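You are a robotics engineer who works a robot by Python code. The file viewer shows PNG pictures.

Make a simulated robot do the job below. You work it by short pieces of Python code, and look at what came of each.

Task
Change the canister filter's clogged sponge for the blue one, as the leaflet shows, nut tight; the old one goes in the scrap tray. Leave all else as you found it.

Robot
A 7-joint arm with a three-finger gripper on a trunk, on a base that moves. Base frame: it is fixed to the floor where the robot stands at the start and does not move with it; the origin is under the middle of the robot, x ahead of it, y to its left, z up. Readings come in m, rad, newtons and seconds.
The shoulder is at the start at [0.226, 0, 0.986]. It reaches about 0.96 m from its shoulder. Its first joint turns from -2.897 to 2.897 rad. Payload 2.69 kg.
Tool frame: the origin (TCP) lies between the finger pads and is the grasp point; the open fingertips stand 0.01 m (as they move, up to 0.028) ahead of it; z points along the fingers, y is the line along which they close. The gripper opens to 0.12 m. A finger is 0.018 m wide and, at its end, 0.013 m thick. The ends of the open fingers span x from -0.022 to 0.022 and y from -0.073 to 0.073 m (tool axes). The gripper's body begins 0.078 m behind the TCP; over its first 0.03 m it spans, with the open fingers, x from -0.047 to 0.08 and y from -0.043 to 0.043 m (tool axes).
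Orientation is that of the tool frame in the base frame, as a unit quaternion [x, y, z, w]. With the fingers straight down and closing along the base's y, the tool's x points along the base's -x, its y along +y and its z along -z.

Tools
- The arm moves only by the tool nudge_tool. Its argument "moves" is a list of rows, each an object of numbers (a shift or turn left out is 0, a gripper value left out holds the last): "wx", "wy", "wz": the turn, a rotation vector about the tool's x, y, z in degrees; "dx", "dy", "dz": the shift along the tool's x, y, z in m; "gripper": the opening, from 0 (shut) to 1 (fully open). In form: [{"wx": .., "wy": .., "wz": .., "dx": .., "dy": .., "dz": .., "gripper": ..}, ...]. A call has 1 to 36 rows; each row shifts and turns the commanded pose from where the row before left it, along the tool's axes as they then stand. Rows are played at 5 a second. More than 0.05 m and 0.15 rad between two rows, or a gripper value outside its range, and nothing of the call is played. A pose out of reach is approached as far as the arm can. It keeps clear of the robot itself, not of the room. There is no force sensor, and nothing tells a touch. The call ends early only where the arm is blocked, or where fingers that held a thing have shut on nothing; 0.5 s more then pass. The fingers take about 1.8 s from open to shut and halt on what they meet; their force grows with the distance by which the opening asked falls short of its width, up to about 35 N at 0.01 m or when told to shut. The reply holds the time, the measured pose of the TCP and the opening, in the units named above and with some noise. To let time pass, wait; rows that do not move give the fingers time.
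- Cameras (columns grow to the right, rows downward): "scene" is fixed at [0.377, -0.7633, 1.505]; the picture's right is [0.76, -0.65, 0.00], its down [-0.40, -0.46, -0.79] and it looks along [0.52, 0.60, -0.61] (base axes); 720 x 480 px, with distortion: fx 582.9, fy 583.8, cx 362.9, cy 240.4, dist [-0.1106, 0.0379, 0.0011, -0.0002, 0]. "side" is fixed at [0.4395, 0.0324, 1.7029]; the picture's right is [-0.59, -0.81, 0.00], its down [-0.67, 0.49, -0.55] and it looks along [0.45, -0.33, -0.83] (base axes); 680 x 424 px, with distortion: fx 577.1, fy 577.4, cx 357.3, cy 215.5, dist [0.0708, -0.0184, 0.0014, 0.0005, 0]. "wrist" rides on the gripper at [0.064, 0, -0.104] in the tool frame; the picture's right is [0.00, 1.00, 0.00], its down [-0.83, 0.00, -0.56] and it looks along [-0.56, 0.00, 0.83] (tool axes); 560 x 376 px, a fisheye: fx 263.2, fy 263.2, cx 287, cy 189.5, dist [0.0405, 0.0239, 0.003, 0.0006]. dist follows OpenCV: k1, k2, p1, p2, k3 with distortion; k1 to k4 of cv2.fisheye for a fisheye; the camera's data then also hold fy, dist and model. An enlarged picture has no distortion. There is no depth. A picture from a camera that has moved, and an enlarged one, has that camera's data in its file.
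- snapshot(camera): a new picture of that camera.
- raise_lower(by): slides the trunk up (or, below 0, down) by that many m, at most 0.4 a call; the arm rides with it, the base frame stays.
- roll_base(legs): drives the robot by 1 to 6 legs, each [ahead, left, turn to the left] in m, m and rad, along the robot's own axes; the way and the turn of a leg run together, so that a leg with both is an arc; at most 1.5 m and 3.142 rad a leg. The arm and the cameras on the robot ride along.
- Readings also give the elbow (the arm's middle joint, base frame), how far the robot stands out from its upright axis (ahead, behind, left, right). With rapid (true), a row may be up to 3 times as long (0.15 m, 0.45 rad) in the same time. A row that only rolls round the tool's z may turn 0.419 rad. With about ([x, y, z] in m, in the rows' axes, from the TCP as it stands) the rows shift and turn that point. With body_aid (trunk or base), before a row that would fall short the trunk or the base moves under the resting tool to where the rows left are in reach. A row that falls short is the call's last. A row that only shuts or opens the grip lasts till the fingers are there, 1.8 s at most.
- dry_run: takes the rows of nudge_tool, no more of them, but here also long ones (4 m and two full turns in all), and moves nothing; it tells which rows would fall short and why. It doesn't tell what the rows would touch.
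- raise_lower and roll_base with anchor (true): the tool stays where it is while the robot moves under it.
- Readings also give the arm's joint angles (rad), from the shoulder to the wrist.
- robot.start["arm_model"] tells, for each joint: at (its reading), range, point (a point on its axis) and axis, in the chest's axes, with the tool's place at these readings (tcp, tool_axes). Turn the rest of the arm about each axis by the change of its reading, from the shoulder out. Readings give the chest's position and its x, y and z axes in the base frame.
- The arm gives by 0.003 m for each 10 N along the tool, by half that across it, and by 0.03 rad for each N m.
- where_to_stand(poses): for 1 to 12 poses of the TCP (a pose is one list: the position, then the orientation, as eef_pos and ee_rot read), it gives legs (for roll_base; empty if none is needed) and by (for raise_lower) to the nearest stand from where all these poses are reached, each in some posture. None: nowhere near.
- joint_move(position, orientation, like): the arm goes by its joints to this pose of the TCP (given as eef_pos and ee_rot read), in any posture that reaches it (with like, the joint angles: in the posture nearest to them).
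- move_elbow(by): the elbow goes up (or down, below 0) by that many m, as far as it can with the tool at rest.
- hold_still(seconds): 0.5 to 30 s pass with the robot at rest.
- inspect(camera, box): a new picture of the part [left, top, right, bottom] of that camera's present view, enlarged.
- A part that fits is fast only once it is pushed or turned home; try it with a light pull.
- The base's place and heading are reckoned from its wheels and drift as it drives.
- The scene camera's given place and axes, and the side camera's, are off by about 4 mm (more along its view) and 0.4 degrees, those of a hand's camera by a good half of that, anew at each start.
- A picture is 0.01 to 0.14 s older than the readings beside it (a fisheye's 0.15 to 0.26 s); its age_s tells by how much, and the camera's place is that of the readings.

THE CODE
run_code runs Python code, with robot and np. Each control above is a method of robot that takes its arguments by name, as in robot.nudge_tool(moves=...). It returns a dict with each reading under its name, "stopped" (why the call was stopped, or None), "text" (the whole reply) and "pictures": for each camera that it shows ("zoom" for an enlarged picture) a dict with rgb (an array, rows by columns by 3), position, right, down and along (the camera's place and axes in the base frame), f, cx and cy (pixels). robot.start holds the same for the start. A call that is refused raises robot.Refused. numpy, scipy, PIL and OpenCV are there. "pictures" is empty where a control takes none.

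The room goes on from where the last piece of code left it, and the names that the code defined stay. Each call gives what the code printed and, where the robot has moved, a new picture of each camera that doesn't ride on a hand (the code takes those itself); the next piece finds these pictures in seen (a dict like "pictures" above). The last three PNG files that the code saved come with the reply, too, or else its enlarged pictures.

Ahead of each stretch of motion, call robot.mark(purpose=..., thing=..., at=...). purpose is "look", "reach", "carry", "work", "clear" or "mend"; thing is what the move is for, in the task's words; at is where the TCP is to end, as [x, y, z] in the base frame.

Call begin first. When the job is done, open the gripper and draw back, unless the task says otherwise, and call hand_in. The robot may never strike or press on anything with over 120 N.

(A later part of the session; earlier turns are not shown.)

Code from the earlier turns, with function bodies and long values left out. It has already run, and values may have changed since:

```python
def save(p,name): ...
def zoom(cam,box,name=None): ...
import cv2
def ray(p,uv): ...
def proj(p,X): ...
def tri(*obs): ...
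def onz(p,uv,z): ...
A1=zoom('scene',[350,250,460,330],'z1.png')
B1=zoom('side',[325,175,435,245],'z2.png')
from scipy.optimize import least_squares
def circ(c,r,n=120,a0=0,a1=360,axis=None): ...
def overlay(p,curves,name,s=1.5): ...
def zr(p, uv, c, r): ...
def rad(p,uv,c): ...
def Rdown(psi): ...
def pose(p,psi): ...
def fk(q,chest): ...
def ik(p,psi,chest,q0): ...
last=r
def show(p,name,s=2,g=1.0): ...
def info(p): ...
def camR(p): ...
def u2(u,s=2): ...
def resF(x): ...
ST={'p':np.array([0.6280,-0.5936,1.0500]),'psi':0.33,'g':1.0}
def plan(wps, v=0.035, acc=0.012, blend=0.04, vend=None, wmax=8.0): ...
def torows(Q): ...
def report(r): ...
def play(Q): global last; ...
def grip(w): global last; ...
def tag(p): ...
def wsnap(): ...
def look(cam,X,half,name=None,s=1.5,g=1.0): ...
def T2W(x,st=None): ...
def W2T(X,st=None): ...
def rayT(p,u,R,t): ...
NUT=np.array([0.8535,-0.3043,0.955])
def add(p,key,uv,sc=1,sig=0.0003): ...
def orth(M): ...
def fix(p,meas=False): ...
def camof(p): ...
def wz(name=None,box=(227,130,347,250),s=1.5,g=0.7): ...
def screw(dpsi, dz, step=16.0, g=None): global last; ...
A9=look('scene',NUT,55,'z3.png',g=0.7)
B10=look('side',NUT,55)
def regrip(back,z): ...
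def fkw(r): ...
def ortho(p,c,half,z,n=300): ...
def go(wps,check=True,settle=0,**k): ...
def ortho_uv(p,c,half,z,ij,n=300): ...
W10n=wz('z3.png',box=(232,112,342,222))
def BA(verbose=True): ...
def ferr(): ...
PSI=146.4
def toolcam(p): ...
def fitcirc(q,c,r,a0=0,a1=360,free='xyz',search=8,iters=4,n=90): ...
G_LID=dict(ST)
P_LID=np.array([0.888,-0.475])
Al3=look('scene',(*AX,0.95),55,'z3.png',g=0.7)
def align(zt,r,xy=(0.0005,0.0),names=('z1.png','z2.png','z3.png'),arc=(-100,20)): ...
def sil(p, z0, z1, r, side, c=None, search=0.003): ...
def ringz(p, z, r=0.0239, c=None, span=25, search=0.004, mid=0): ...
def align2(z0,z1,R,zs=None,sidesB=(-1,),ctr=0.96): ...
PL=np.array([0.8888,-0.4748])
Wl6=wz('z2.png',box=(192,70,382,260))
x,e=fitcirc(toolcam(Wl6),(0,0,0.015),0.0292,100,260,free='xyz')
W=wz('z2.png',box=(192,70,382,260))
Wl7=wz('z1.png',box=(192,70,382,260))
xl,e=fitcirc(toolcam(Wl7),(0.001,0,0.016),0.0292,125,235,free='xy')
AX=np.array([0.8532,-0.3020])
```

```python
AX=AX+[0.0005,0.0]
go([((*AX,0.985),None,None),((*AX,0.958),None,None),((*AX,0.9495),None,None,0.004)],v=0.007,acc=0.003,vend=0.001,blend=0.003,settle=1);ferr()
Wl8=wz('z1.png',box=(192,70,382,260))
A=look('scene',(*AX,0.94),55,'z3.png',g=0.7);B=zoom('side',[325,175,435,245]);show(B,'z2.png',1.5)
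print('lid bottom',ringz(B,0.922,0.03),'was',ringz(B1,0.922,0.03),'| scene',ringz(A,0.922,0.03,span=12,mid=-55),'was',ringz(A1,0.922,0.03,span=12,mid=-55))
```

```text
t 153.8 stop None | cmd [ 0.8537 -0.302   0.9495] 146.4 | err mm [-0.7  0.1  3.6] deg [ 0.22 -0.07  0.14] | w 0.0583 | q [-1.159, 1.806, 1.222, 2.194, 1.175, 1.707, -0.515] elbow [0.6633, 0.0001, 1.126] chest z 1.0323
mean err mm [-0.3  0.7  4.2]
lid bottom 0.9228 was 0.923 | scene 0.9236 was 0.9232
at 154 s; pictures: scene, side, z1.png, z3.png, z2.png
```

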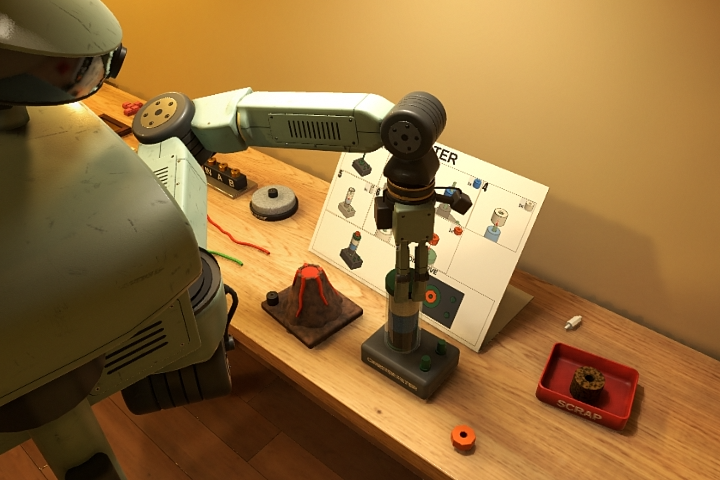

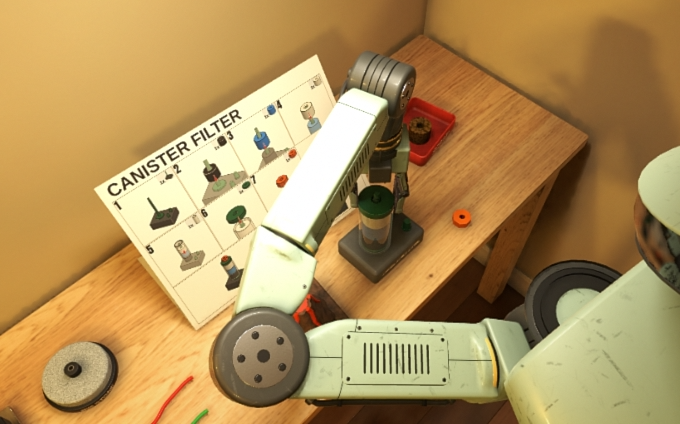

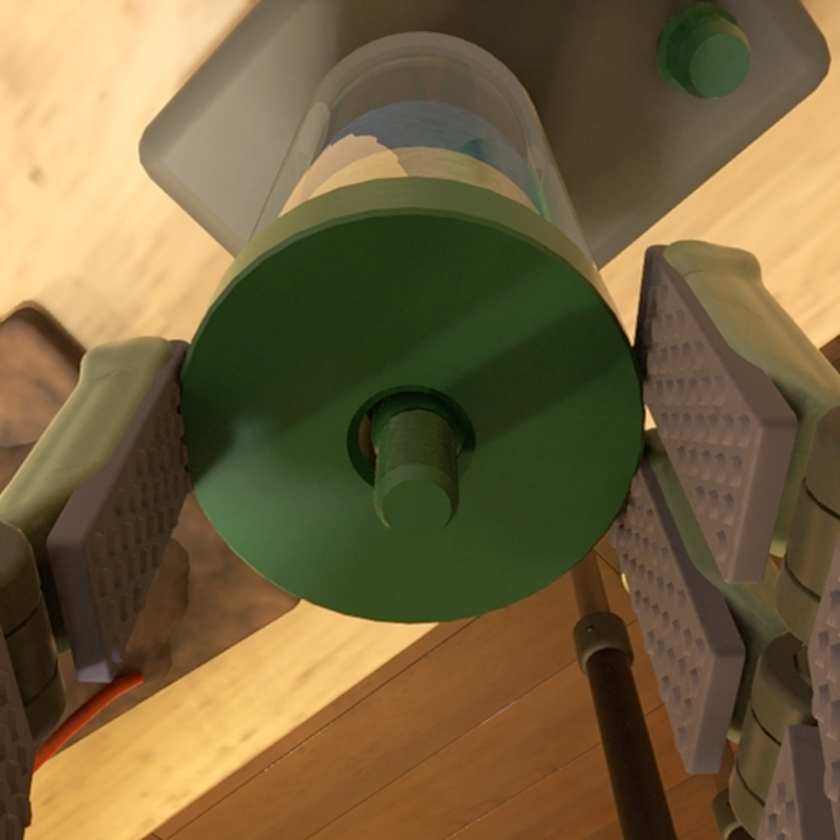

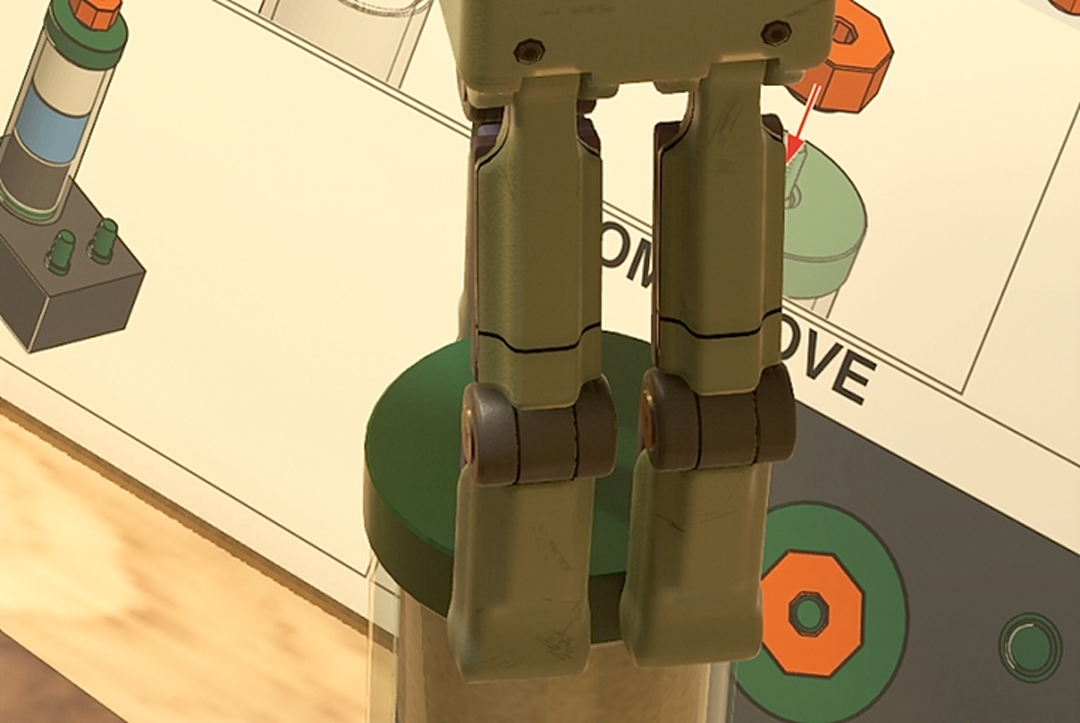

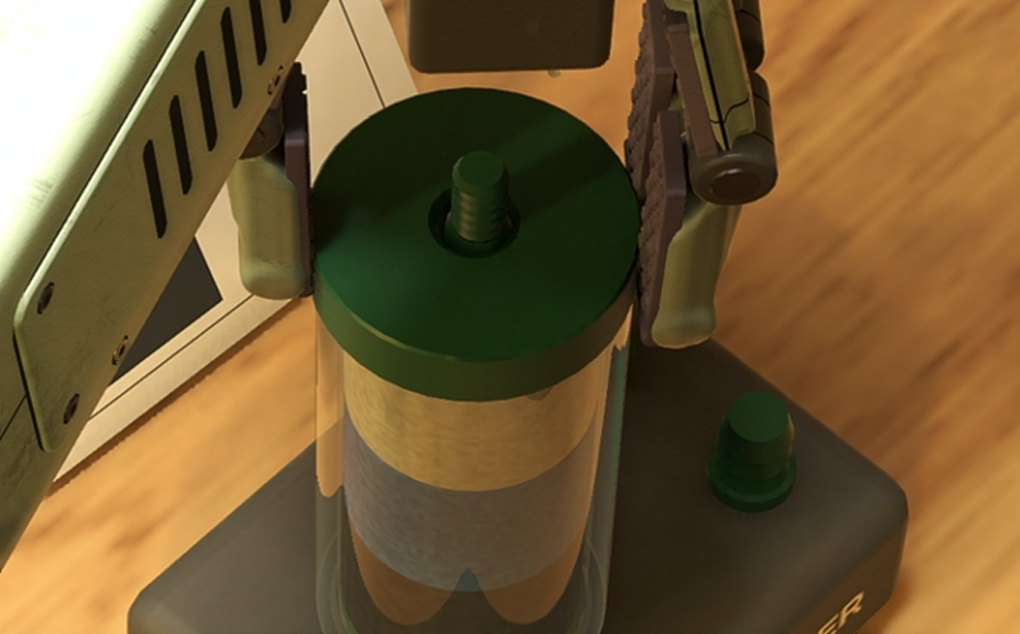

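```python
robot.mark(purpose='clear',thing='lid',at=[*AX,1.0])
grip(0.076);ferr()
Wl9=wz('z3.png',box=(192,70,382,260),s=2)
PN=np.array([0.8105,-0.4799])
robot.mark(purpose='reach',thing='nut',at=[*PN,0.7945])
go([((*AX,1.012),None,None,0.028),((0.82,-0.45,1.0),None,0.06),((*PN,0.89),None,0.052),((*PN,0.793),None,0.05,0.025)],blend=[0.035,0.06,0.04],settle=1);ferr()
grip(0.02);ferr()
Wn1=wz('z1.png',box=(232,112,342,222))
Alid=look('scene',(*G_LID['p'][:2],0.94),55,'z2.png');Blid=look('side',(*G_LID['p'][:2],0.94),55)
```

```text
t 154.6 stop None | cmd [ 0.8537 -0.302   0.9495] 146.4 | err mm [-1.   1.4  1.4] deg [ 0.11 -0.03  0.14] | w 0.0753 | q [-1.162, 1.803, 1.225, 2.201, 1.18, 1.703, -0.515] elbow [0.6618, 0.0002, 1.1251] chest z 1.032
mean err mm [-0.9  1.4  1.8]
t 158.2 stop None | cmd [ 0.8105 -0.4799  0.793 ] 146.4 | err mm [-1.   3.1  1.4] deg [0.25 0.04 0.36] | w 0.0498 | q [-0.63, 1.766, 1.665, 2.297, 1.485, 1.375, -1.063] elbow [0.8003, -0.1253, 1.0983] chest z 1.0322
mean err mm [-0.5  2.2  1.8]
t 159.2 stop None | cmd [ 0.8105 -0.4799  0.793 ] 146.4 | err mm [-1.   3.1  1.4] deg [0.25 0.04 0.36] | w 0.0332 | q [-0.63, 1.766, 1.665, 2.299, 1.485, 1.375, -1.063] elbow [0.8004, -0.1217, 1.0961] chest z 1.0322
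mean err mm [-0.9  2.2  1.7]
at 159 s; pictures: scene, side, z3.png, z1.png, z2.png
```

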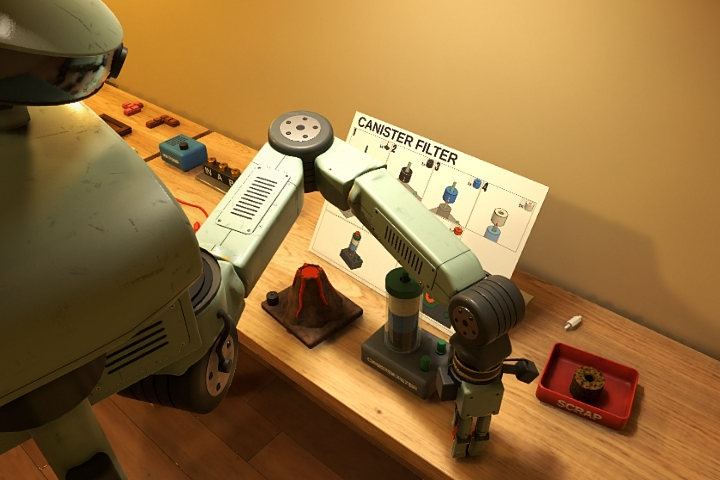

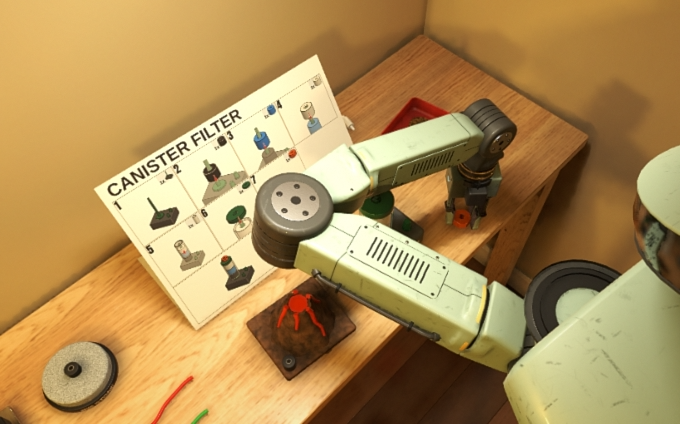

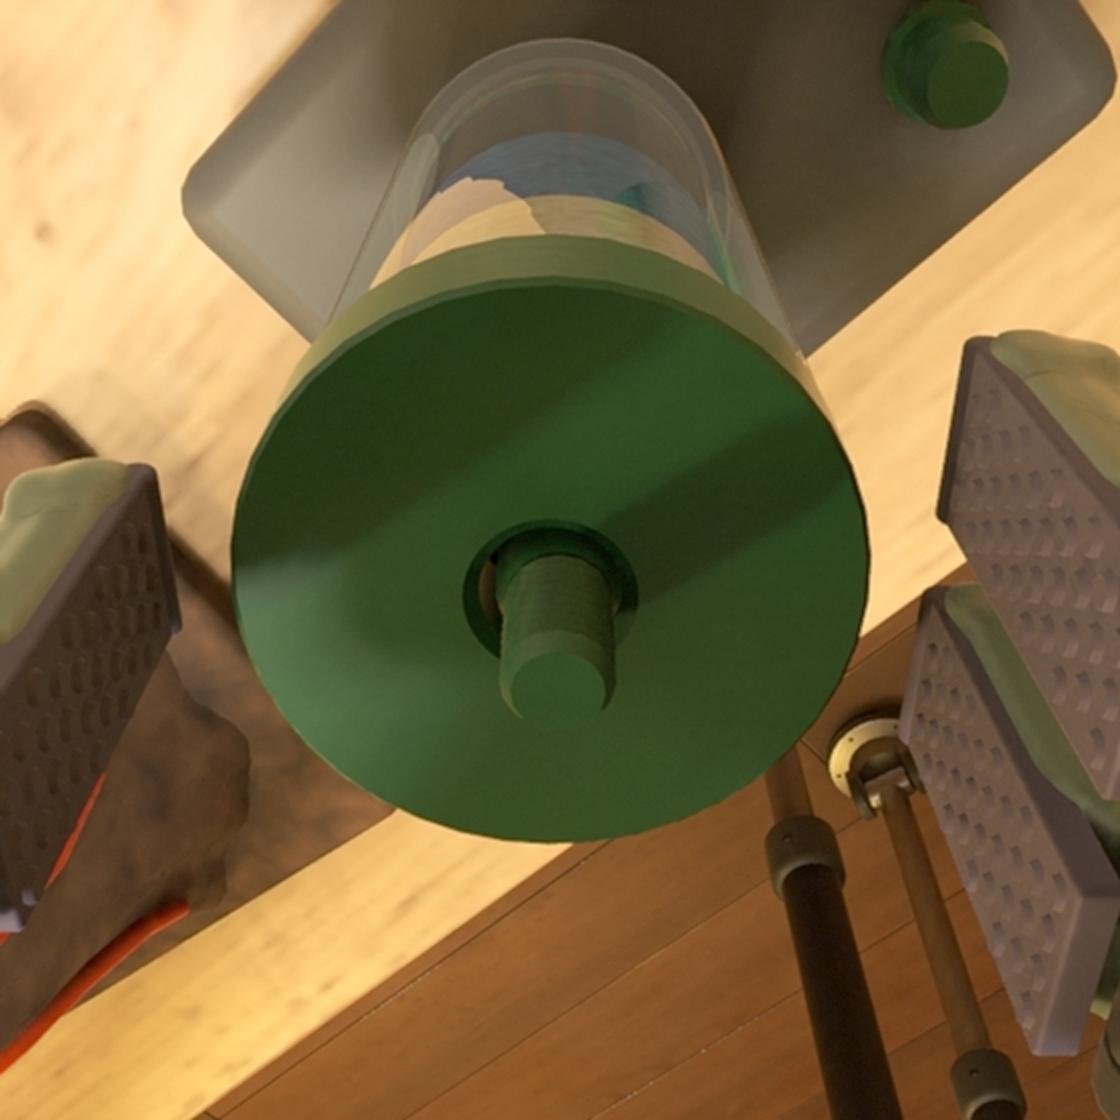

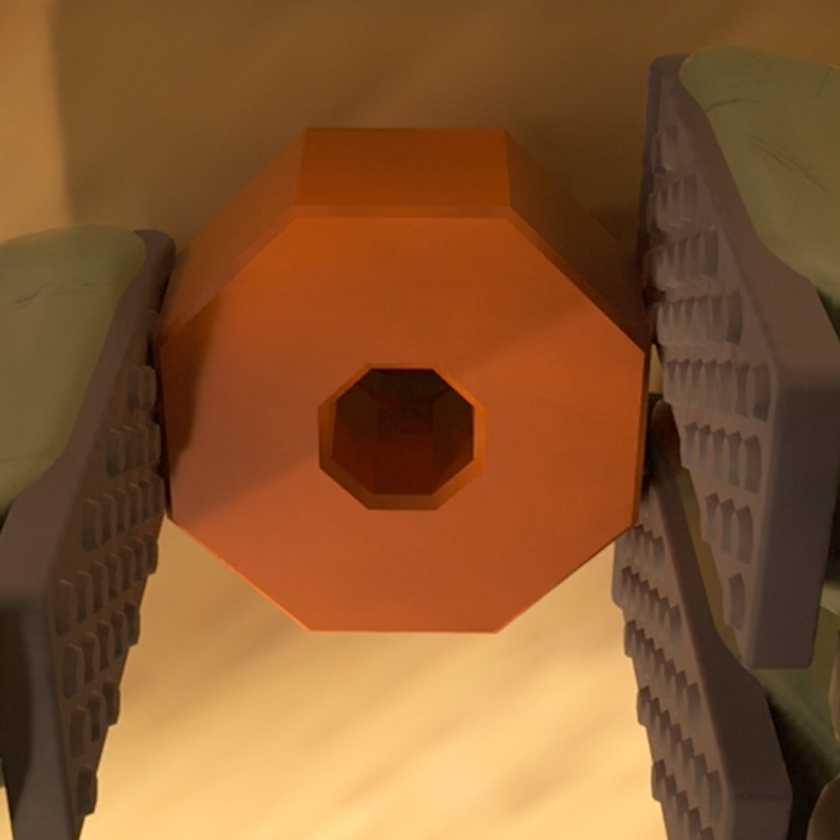

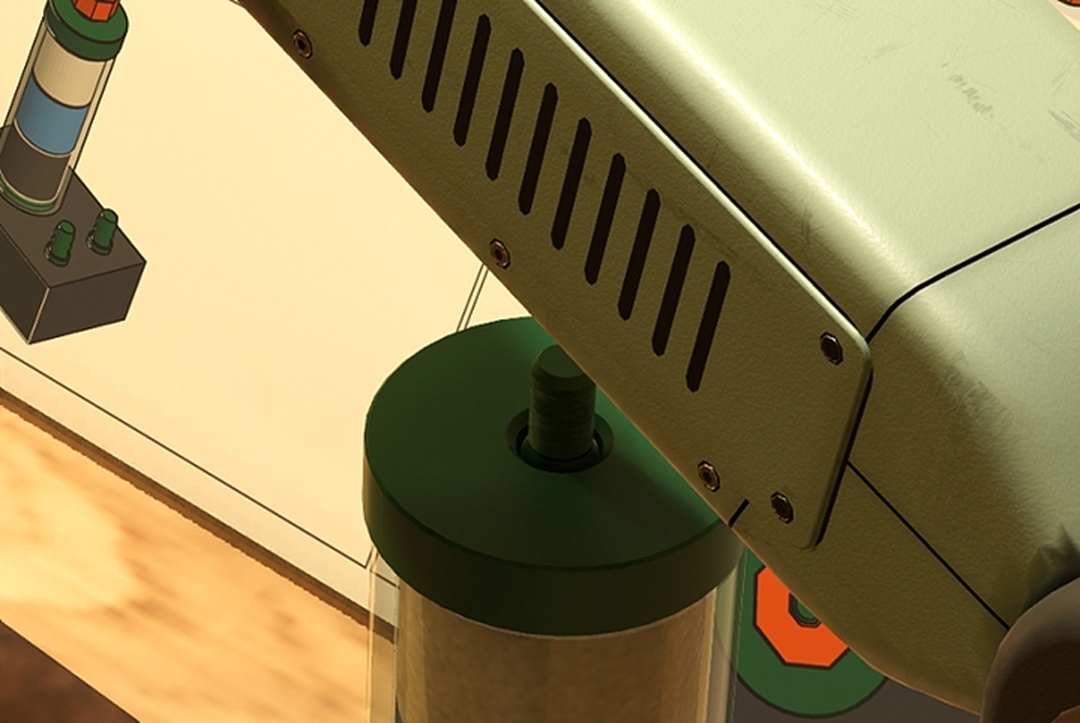

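```python
def nutpose(p,us):
    q=toolcam(p);a=np.radians([202.5,157.5,-22.5,22.5])
    def f(x): return (proj(q,np.c_[x[0]+0.0178*np.cos(a+x[3]),x[1]+0.0178*np.sin(a+x[3]),np.full(4,x[2])])-u2(us,1.5)).ravel()
    return least_squares(f,[0,0,0.016,0],x_scale=1e-3).x
print(nutpose(W10n,[(311,611),(499,611),(301,193),(510,193)]),nutpose(Wn1,[(307,631),(497,633),(298,211),(510,213)]))
AX=np.array([0.8533,-0.3027])
robot.mark(purpose='carry',thing='nut onto the rod',at=[*AX,0.98])
go([((*PN,0.82),PSI,None),((*PN,0.90),172,None),((0.822,-0.42,1.018),228,None),((*AX,1.018),274,None),((*AX,0.989),281.4,None,0.012)],blend=[0.02,0.04,0.06,0.025],settle=2);ferr()
Wn2=wz('z1.png',box=(207,60,367,220),s=1.5)
An2=look('scene',NUT,55,'z2.png',g=0.7);Bn2=look('side',NUT,55,'z3.png',g=0.7)
```

```text
[-0.0004 -0.      0.018   0.0009] [-0.0009 -0.0002  0.0159  0.0055]
t 164.2 stop None | cmd [ 0.8533 -0.3027  0.989 ] 281.4 | err mm [-1.1  0.5  0.5] deg [ 0.25 -0.06  0.05] | w 0.0332 | q [-1.225, 2.023, 1.222, 2.143, 1.012, 1.597, -2.77] elbow [0.6313, -0.017, 1.2001] chest z 1.032
mean err mm [-0.8  0.8  1.5]
at 164 s; pictures: scene, side, z1.png, z2.png, z3.png
```

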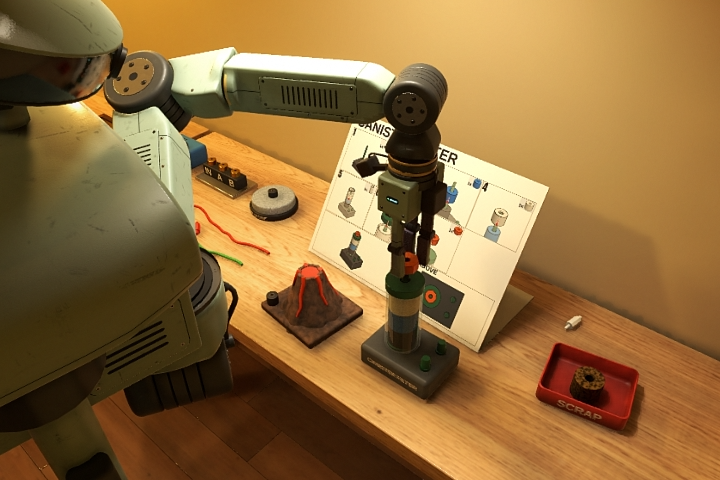

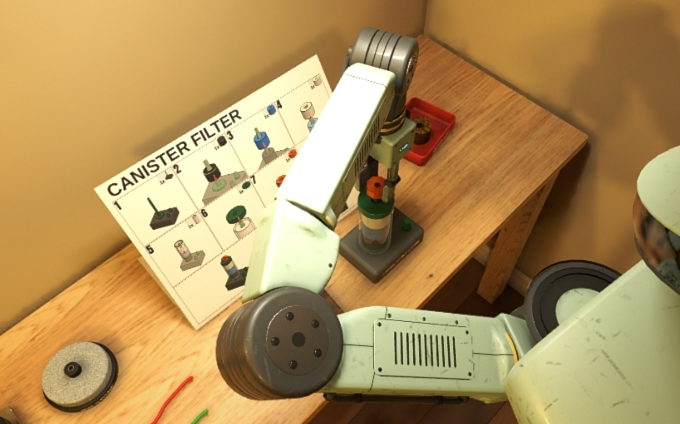

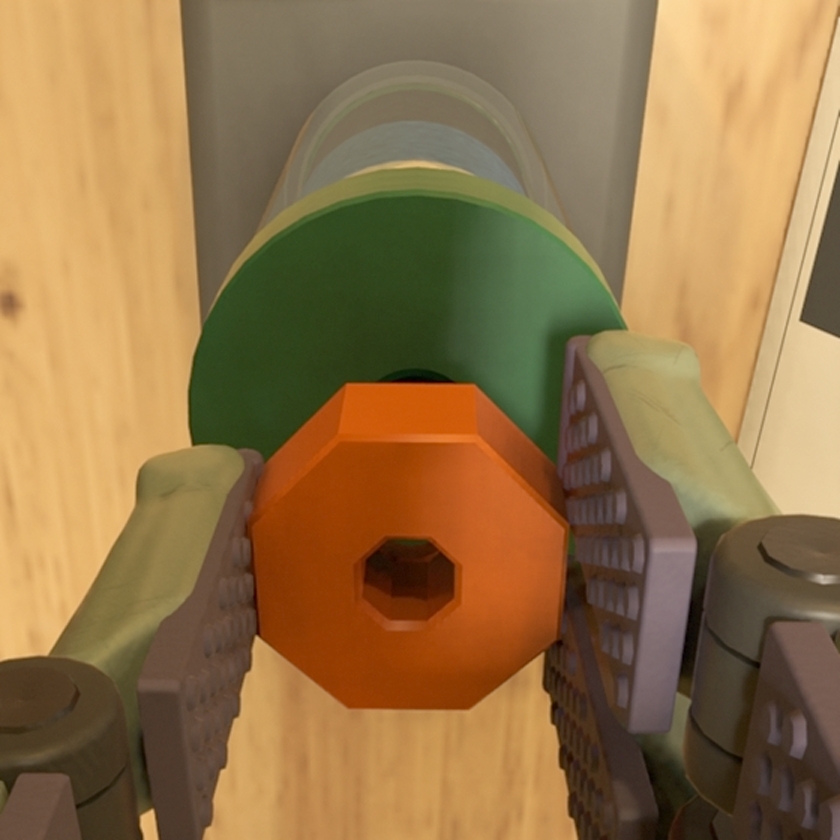

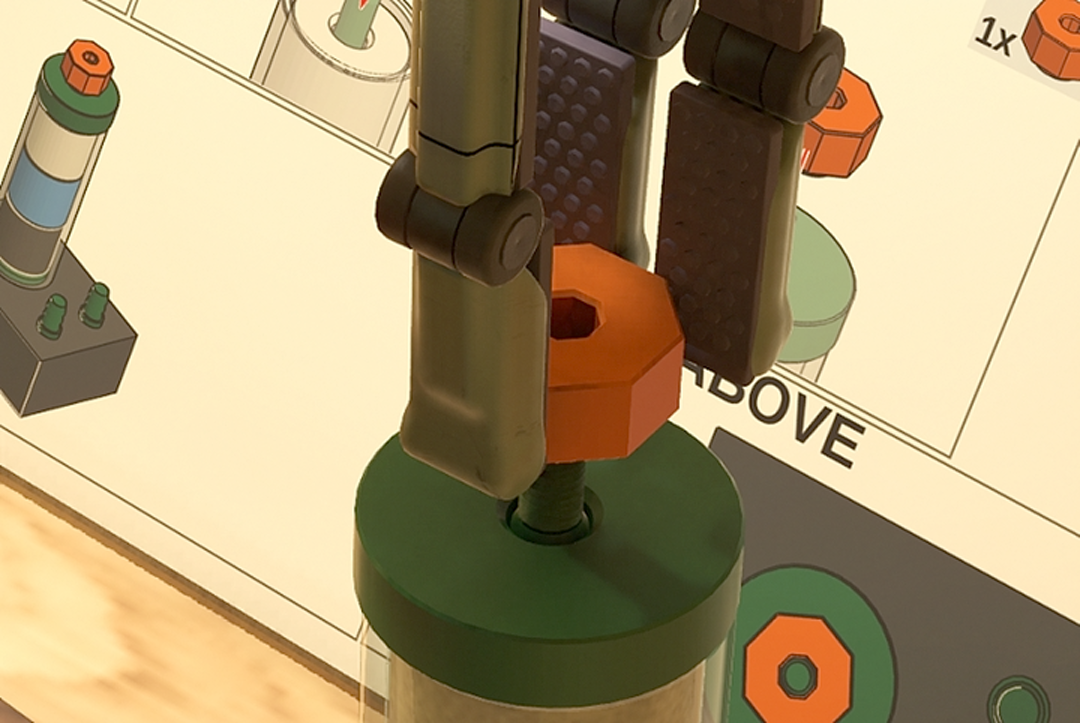

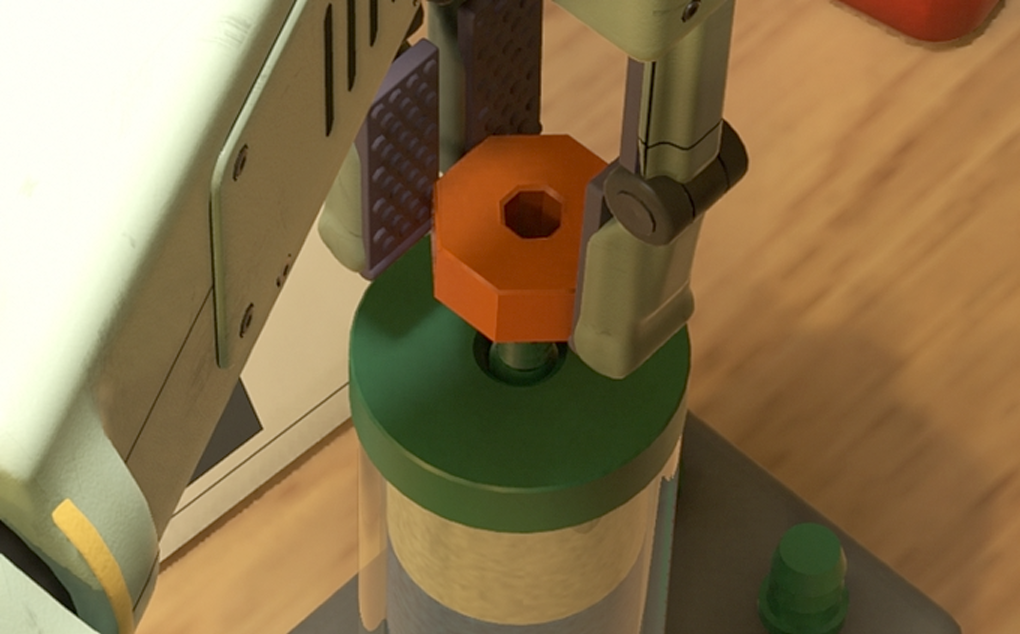

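```python
def shift(p0,p1,box,guess,rad=10):
    g=lambda p:cv2.resize(np.ascontiguousarray(p['rgb']),None,fx=3,fy=3,interpolation=cv2.INTER_CUBIC).astype(np.float32)
    a,b=g(p0),g(p1);l,t,r_,bt=[int(v*2) for v in box];gx,gy=[int(v*2) for v in guess];R=rad*2
    m=cv2.matchTemplate(b[t+gy-R:bt+gy+R,l+gx-R:r_+gx+R],a[t:bt,l:r_],cv2.TM_CCOEFF_NORMED);j,i=np.unravel_index(m.argmax(),m.shape)
    return np.array([gx-R+i,gy-R+j])/2,float(m.max())
sa=shift(An2,A9,(553,275,625,350),(-10,88));sb=shift(Bn2,B10,(490,175,575,250),(-5,61));print(sa,sb)
hA,hB=np.array([569,314.]),np.array([532,211.5])
now=tri((fix(An2),u2(hA,1.5)),(fix(Bn2),u2(hB,1.5)));ref=tri((fix(A9),u2(hA+sa[0],1.5)),(fix(B10),u2(hB+sb[0],1.5)));print(now,ref,(now[0]-ref[0])*1e3)
```

```text
(array([-9., 86.]), 0.9921086430549622) (array([-6.5, 61. ]), 0.9769762754440308)
(array([ 0.8533, -0.3032,  0.9751]), [0.00017795226229114358, 0.00017795226229152557]) (array([ 0.8532, -0.3024,  0.958 ]), [0.00011253626167161503, 0.00011253626167187347]) [ 0.0469 -0.8051 17.0886]
at 164 s; pictures: none, as the robot has not moved
```

```python
AX2=AX+[0,0.0008]
go([((*AX2,0.9865),None,None),((*AX2,0.9762),None,None)],v=0.003,acc=0.002,vend=0.001,blend=0.001,settle=1);ferr()
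Wn3=wz('z1.png')
An3=look('scene',NUT,55,'z2.png',g=0.7);Bn3=look('side',NUT,55,'z3.png',g=0.7)
def nutnow(A,B,dz):
    sa=shift(An2,A,(553,275,625,350),(-0.5*dz,5.1*dz),14);sb=shift(Bn2,B,(490,175,575,250),(-0.3*dz,3.5*dz),14)
    X=tri((fix(A),u2(hA+sa[0],1.5)),(fix(B),u2(hB+sb[0],1.5)));print('nut top',X,sa,sb);return X[0]
nutnow(An3,Bn3,10);
```

```text
t 165.5 stop None | cmd [ 0.8533 -0.3019  0.9762] 281.4 | err mm [-1.2 -0.2  4.6] deg [0.07 0.09 0.05] | w 0.0332 | q [-1.225, 2.012, 1.244, 2.157, 1.028, 1.58, -2.772] elbow [0.6328, -0.0175, 1.1971] chest z 1.0322
mean err mm [-0.8  0.3  4.7]
nut top (array([ 0.8531, -0.3023,  0.9646]), [0.00013601936589420038, 0.00013601936589452082]) (array([-8. , 52.5]), 0.9916476011276245) (array([-5.5, 39.5]), 0.9884989857673645)
at 166 s; pictures: scene, side, z1.png, z2.png, z3.png
```

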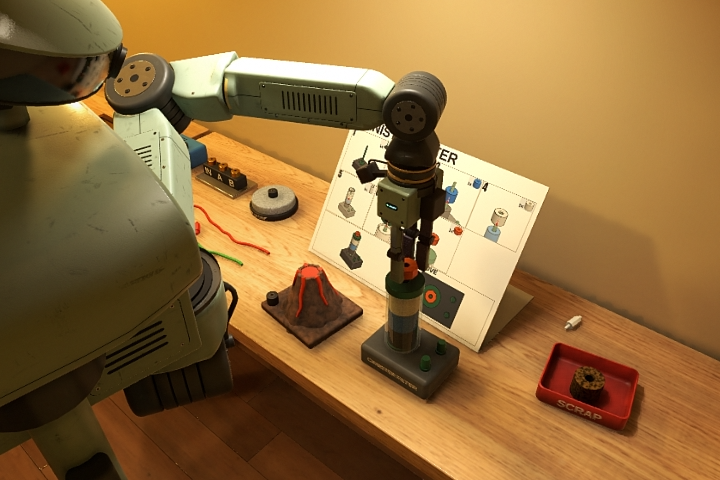

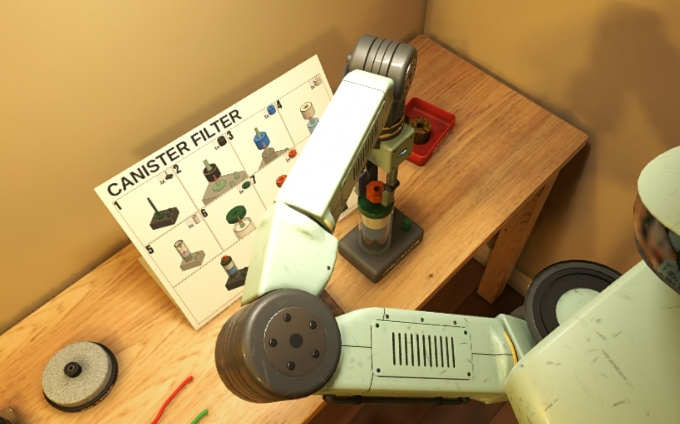

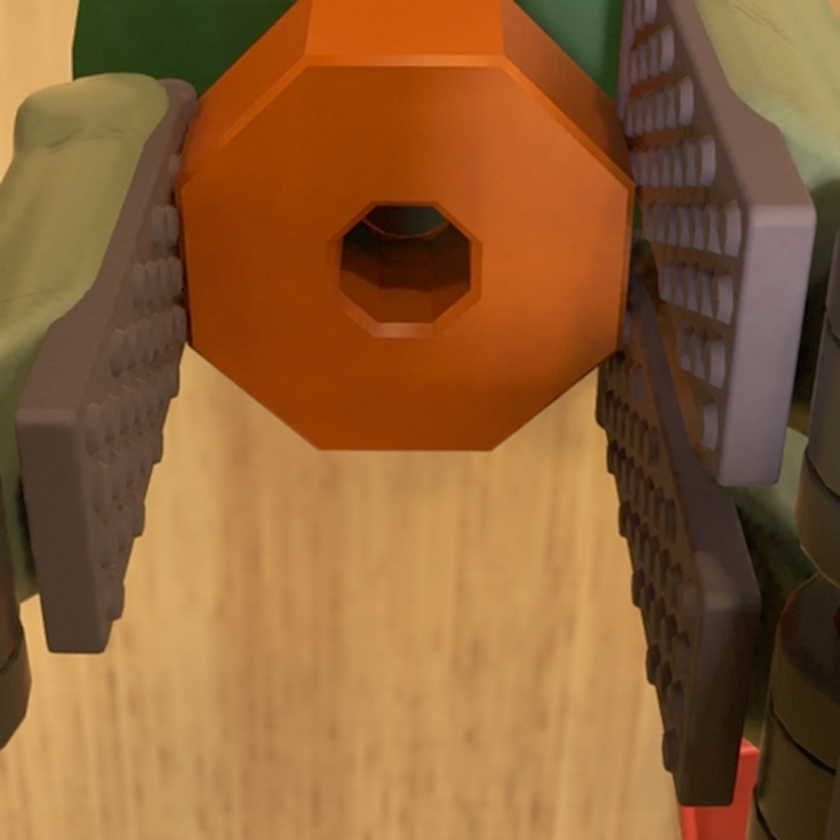

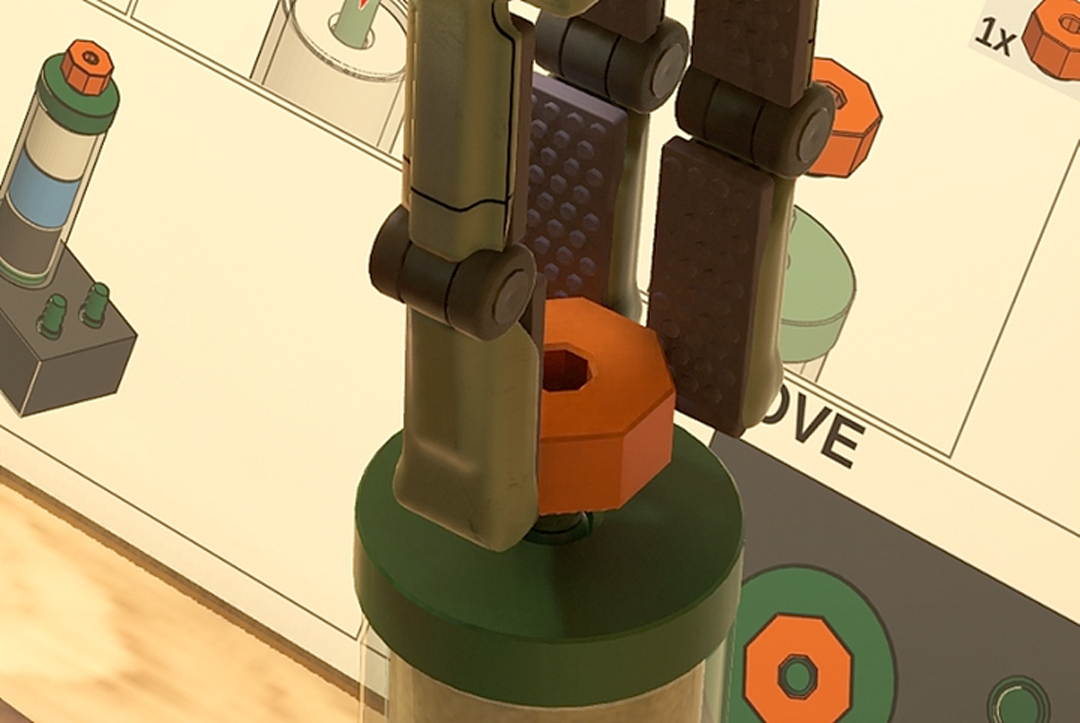

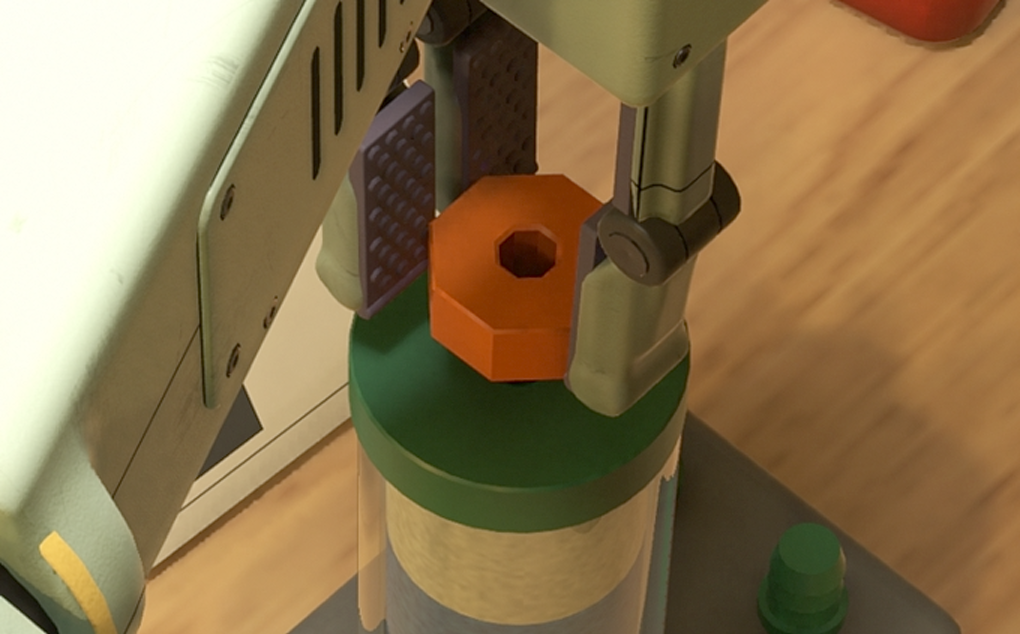

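```python
AX=np.array([0.8534,-0.3022])
robot.mark(purpose='work',thing='nut: screw on',at=[*AX,0.977])
go([((*AX,0.9762),236.4,None)],wmax=8,check=False)
screw(-270,-0.003*315/360+0.0005,step=20);TIN=315;ferr()
Wn4=wz('z1.png')
An4=look('scene',NUT,55,'z2.png',g=0.7);Bn4=look('side',NUT,55,'z3.png',g=0.7)
```

```text
t 167.6 stop None | cmd [ 0.8534 -0.3022  0.9762] 236.4 | err mm [-1.3  0.1  4.2] deg [ 0.16 -0.05  0.32] | w 0.0332 | q [-1.169, 1.873, 1.183, 2.157, 1.103, 1.71, -2.063] elbow [0.6545, -0.0048, 1.1488] chest z 1.0301
t 170.9 stop None | cmd [ 0.8534 -0.3022  0.9741] -33.6 | err mm [-1.5  0.4  2.3] deg [0.03 0.11 0.36] | w 0.0332 | q [-1.133, 1.777, 1.148, 2.162, 1.152, 1.792, 2.606] elbow [0.6677, -0.0008, 1.1193] chest z 1.0305
mean err mm [-1.1  0.9  2.1]
at 171 s; pictures: scene, side, z1.png, z2.png, z3.png
```

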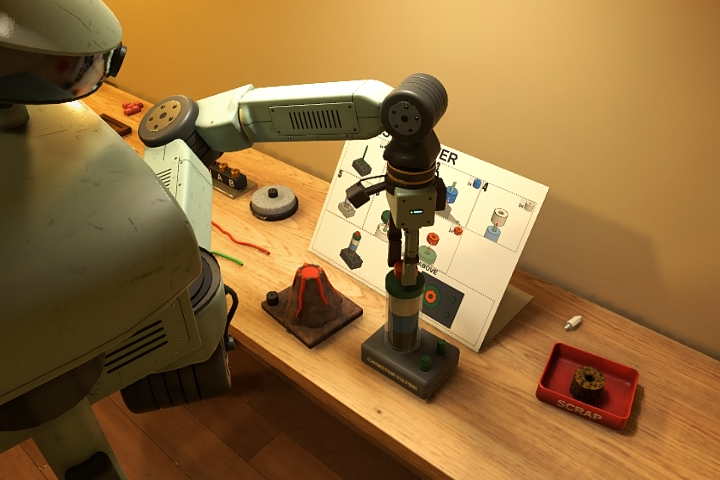

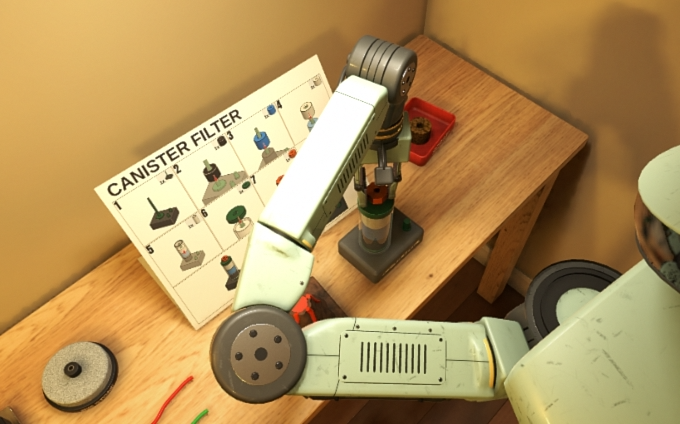

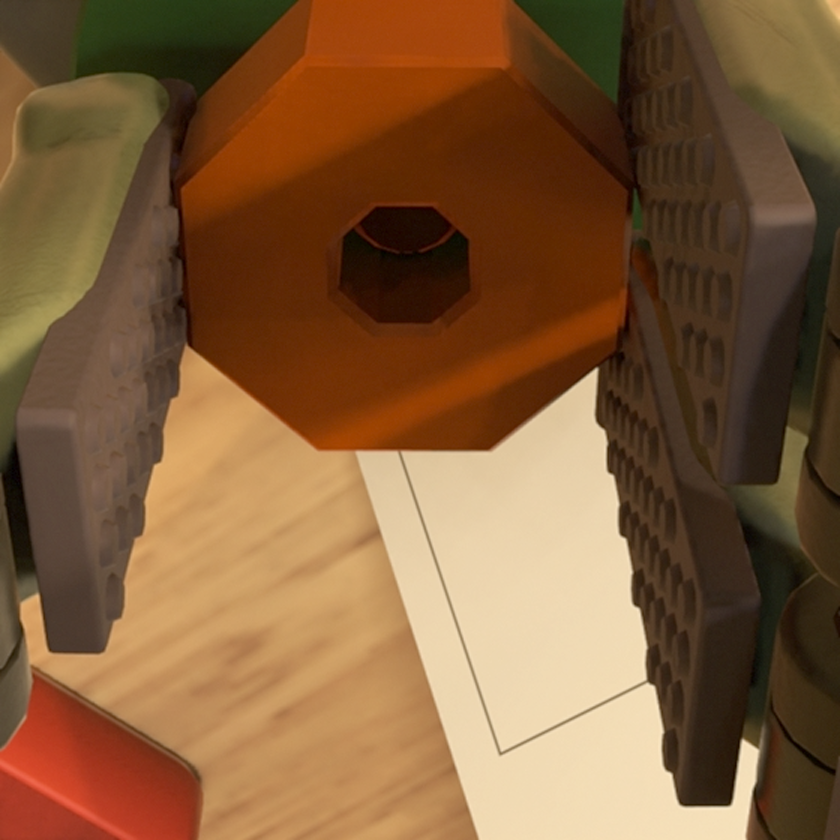

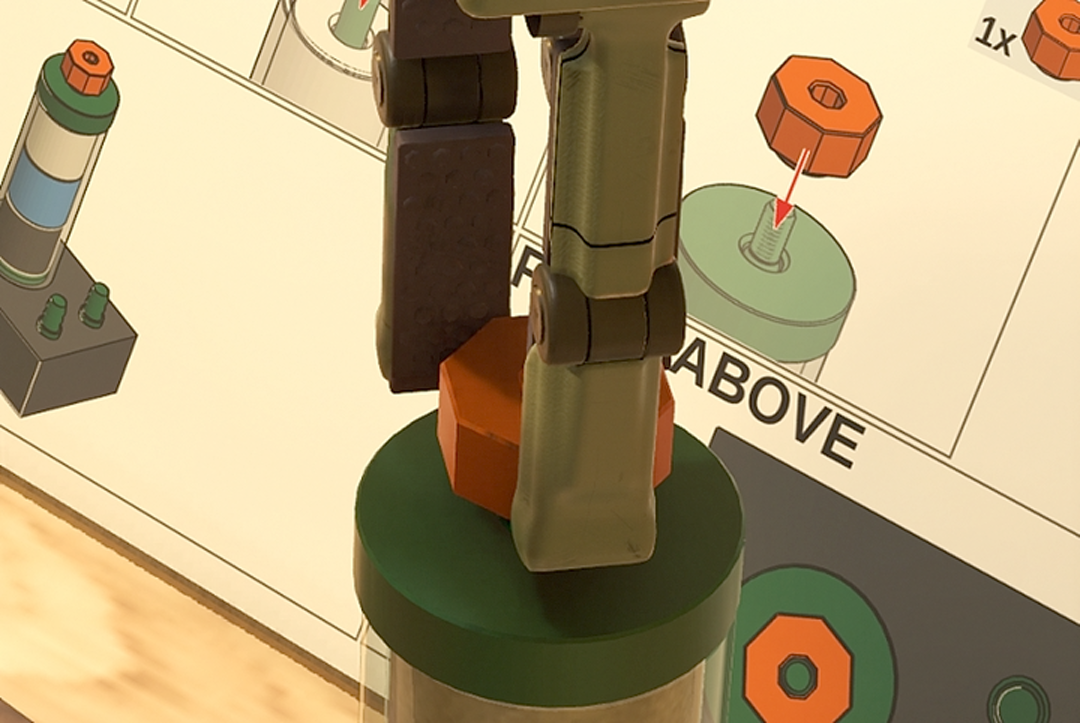

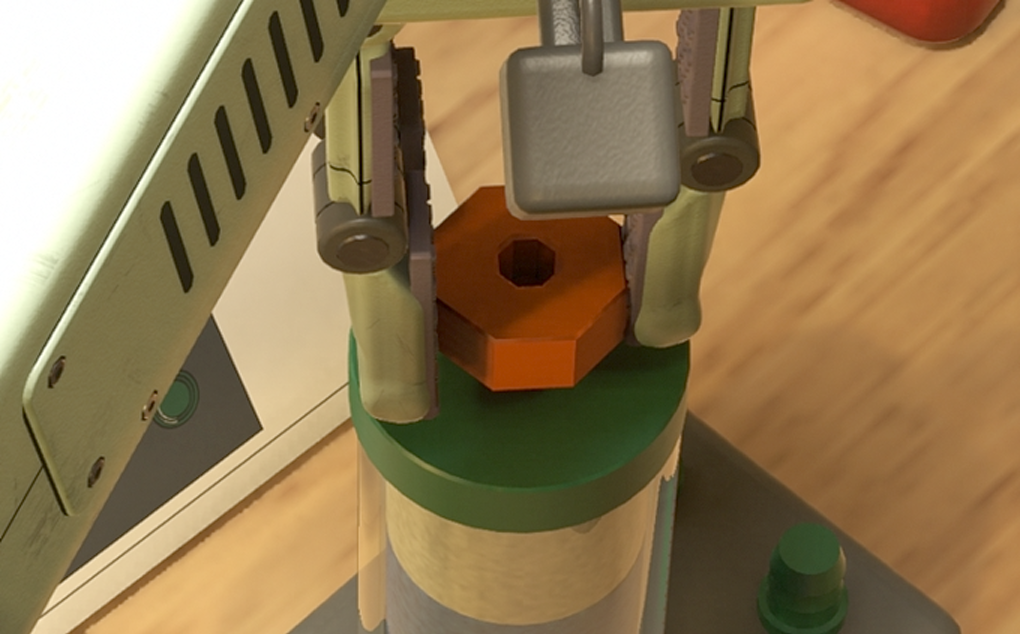

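```python
for k in range(2):
    regrip(315,float(ST['p'][2]));ferr()
    assert 0.032<last['gripper_width']<0.0345
    robot.mark(purpose='work',thing='nut: screw on',at=[*AX,float(ST['p'][2]-0.0026)])
    screw(-315,-0.003*315/360,step=20);TIN+=315;ferr()
    wz('z%d.png'%(k+1))
An5=look('scene',NUT,55);Bn5=look('side',NUT,55,'z3.png',g=0.7)
print(shift(Bn4,Bn5,(470,300,600,400),(0,18)))
```

```text
t 171.6 stop None | cmd [ 0.8534 -0.3022  0.9741] -33.6 | err mm [-2.1  2.5 -0.1] deg [ 0.03  0.11 -0.01] | w 0.0476 | q [-1.133, 1.773, 1.152, 2.166, 1.157, 1.791, 2.611] elbow [0.6677, -0.0018, 1.1207] chest z 1.0304
t 175.0 stop None | cmd [ 0.8534 -0.3022  0.9741] 281.4 | err mm [-1.6  2.6 -0.6] deg [ 0.25 -0.06 -0.04] | w 0.0476 | q [-1.22, 1.993, 1.248, 2.168, 1.049, 1.583, -2.784] elbow [0.6351, -0.0147, 1.187] chest z 1.03
t 175.9 stop None | cmd [ 0.8534 -0.3022  0.9741] 281.4 | err mm [-2.   1.  -0.3] deg [0.16 0.02 0.05] | w 0.0333 | q [-1.22, 1.993, 1.25, 2.168, 1.047, 1.583, -2.784] elbow [0.6351, -0.0147, 1.187] chest z 1.03
mean err mm [-1.6  1.2 -0.9]
t 179.7 stop None | cmd [ 0.8534 -0.3022  0.9714] -33.6 | err mm [-1.2  0.9 -0.7] deg [ 0.07  0.22 -0.23] | w 0.0333 | q [-1.131, 1.763, 1.157, 2.171, 1.166, 1.794, 2.611] elbow [0.6705, -0.0012, 1.115] chest z 1.0299
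mean err mm [-1.2  1.3 -1.6]
t 180.4 stop None | cmd [ 0.8534 -0.3022  0.9714] -33.6 | err mm [-0.8  1.1 -1. ] deg [0.07 0.22 0.25] | w 0.0473 | q [-1.131, 1.763, 1.157, 2.171, 1.166, 1.792, 2.606] elbow [0.6705, -0.0012, 1.115] chest z 1.0299
t 183.8 stop None | cmd [ 0.8534 -0.3022  0.9714] 281.4 | err mm [-0.8  0.8 -0.7] deg [-0.   -0.    0.21] | w 0.0473 | q [-1.213, 1.969, 1.244, 2.169, 1.061, 1.597, -2.796] elbow [0.6385, -0.0088, 1.1806] chest z 1.0295
t 184.8 stop None | cmd [ 0.8534 -0.3022  0.9714] 281.4 | err mm [-1.   0.8 -1. ] deg [0.06 0.25 0.21] | w 0.0332 | q [-1.213, 1.969, 1.246, 2.169, 1.059, 1.597, -2.794] elbow [0.6385, -0.0088, 1.1806] chest z 1.0295
mean err mm [-1.   0.9 -1.2]
t 188.7 stop None | cmd [ 0.8534 -0.3022  0.9688] -33.6 | err mm [-0.8  1.   0.8] deg [-0.19  0.18 -0.23] | w 0.0332 | q [-1.133, 1.758, 1.161, 2.176, 1.173, 1.789, 2.611] elbow [0.6737, -0.0012, 1.1108] chest z 1.0301
mean err mm [-0.9  1.4 -0.7]
(array([-2., 17.]), 0.9679590463638306)
at 189 s; pictures: scene, side, z1.png, z2.png, z3.png
```

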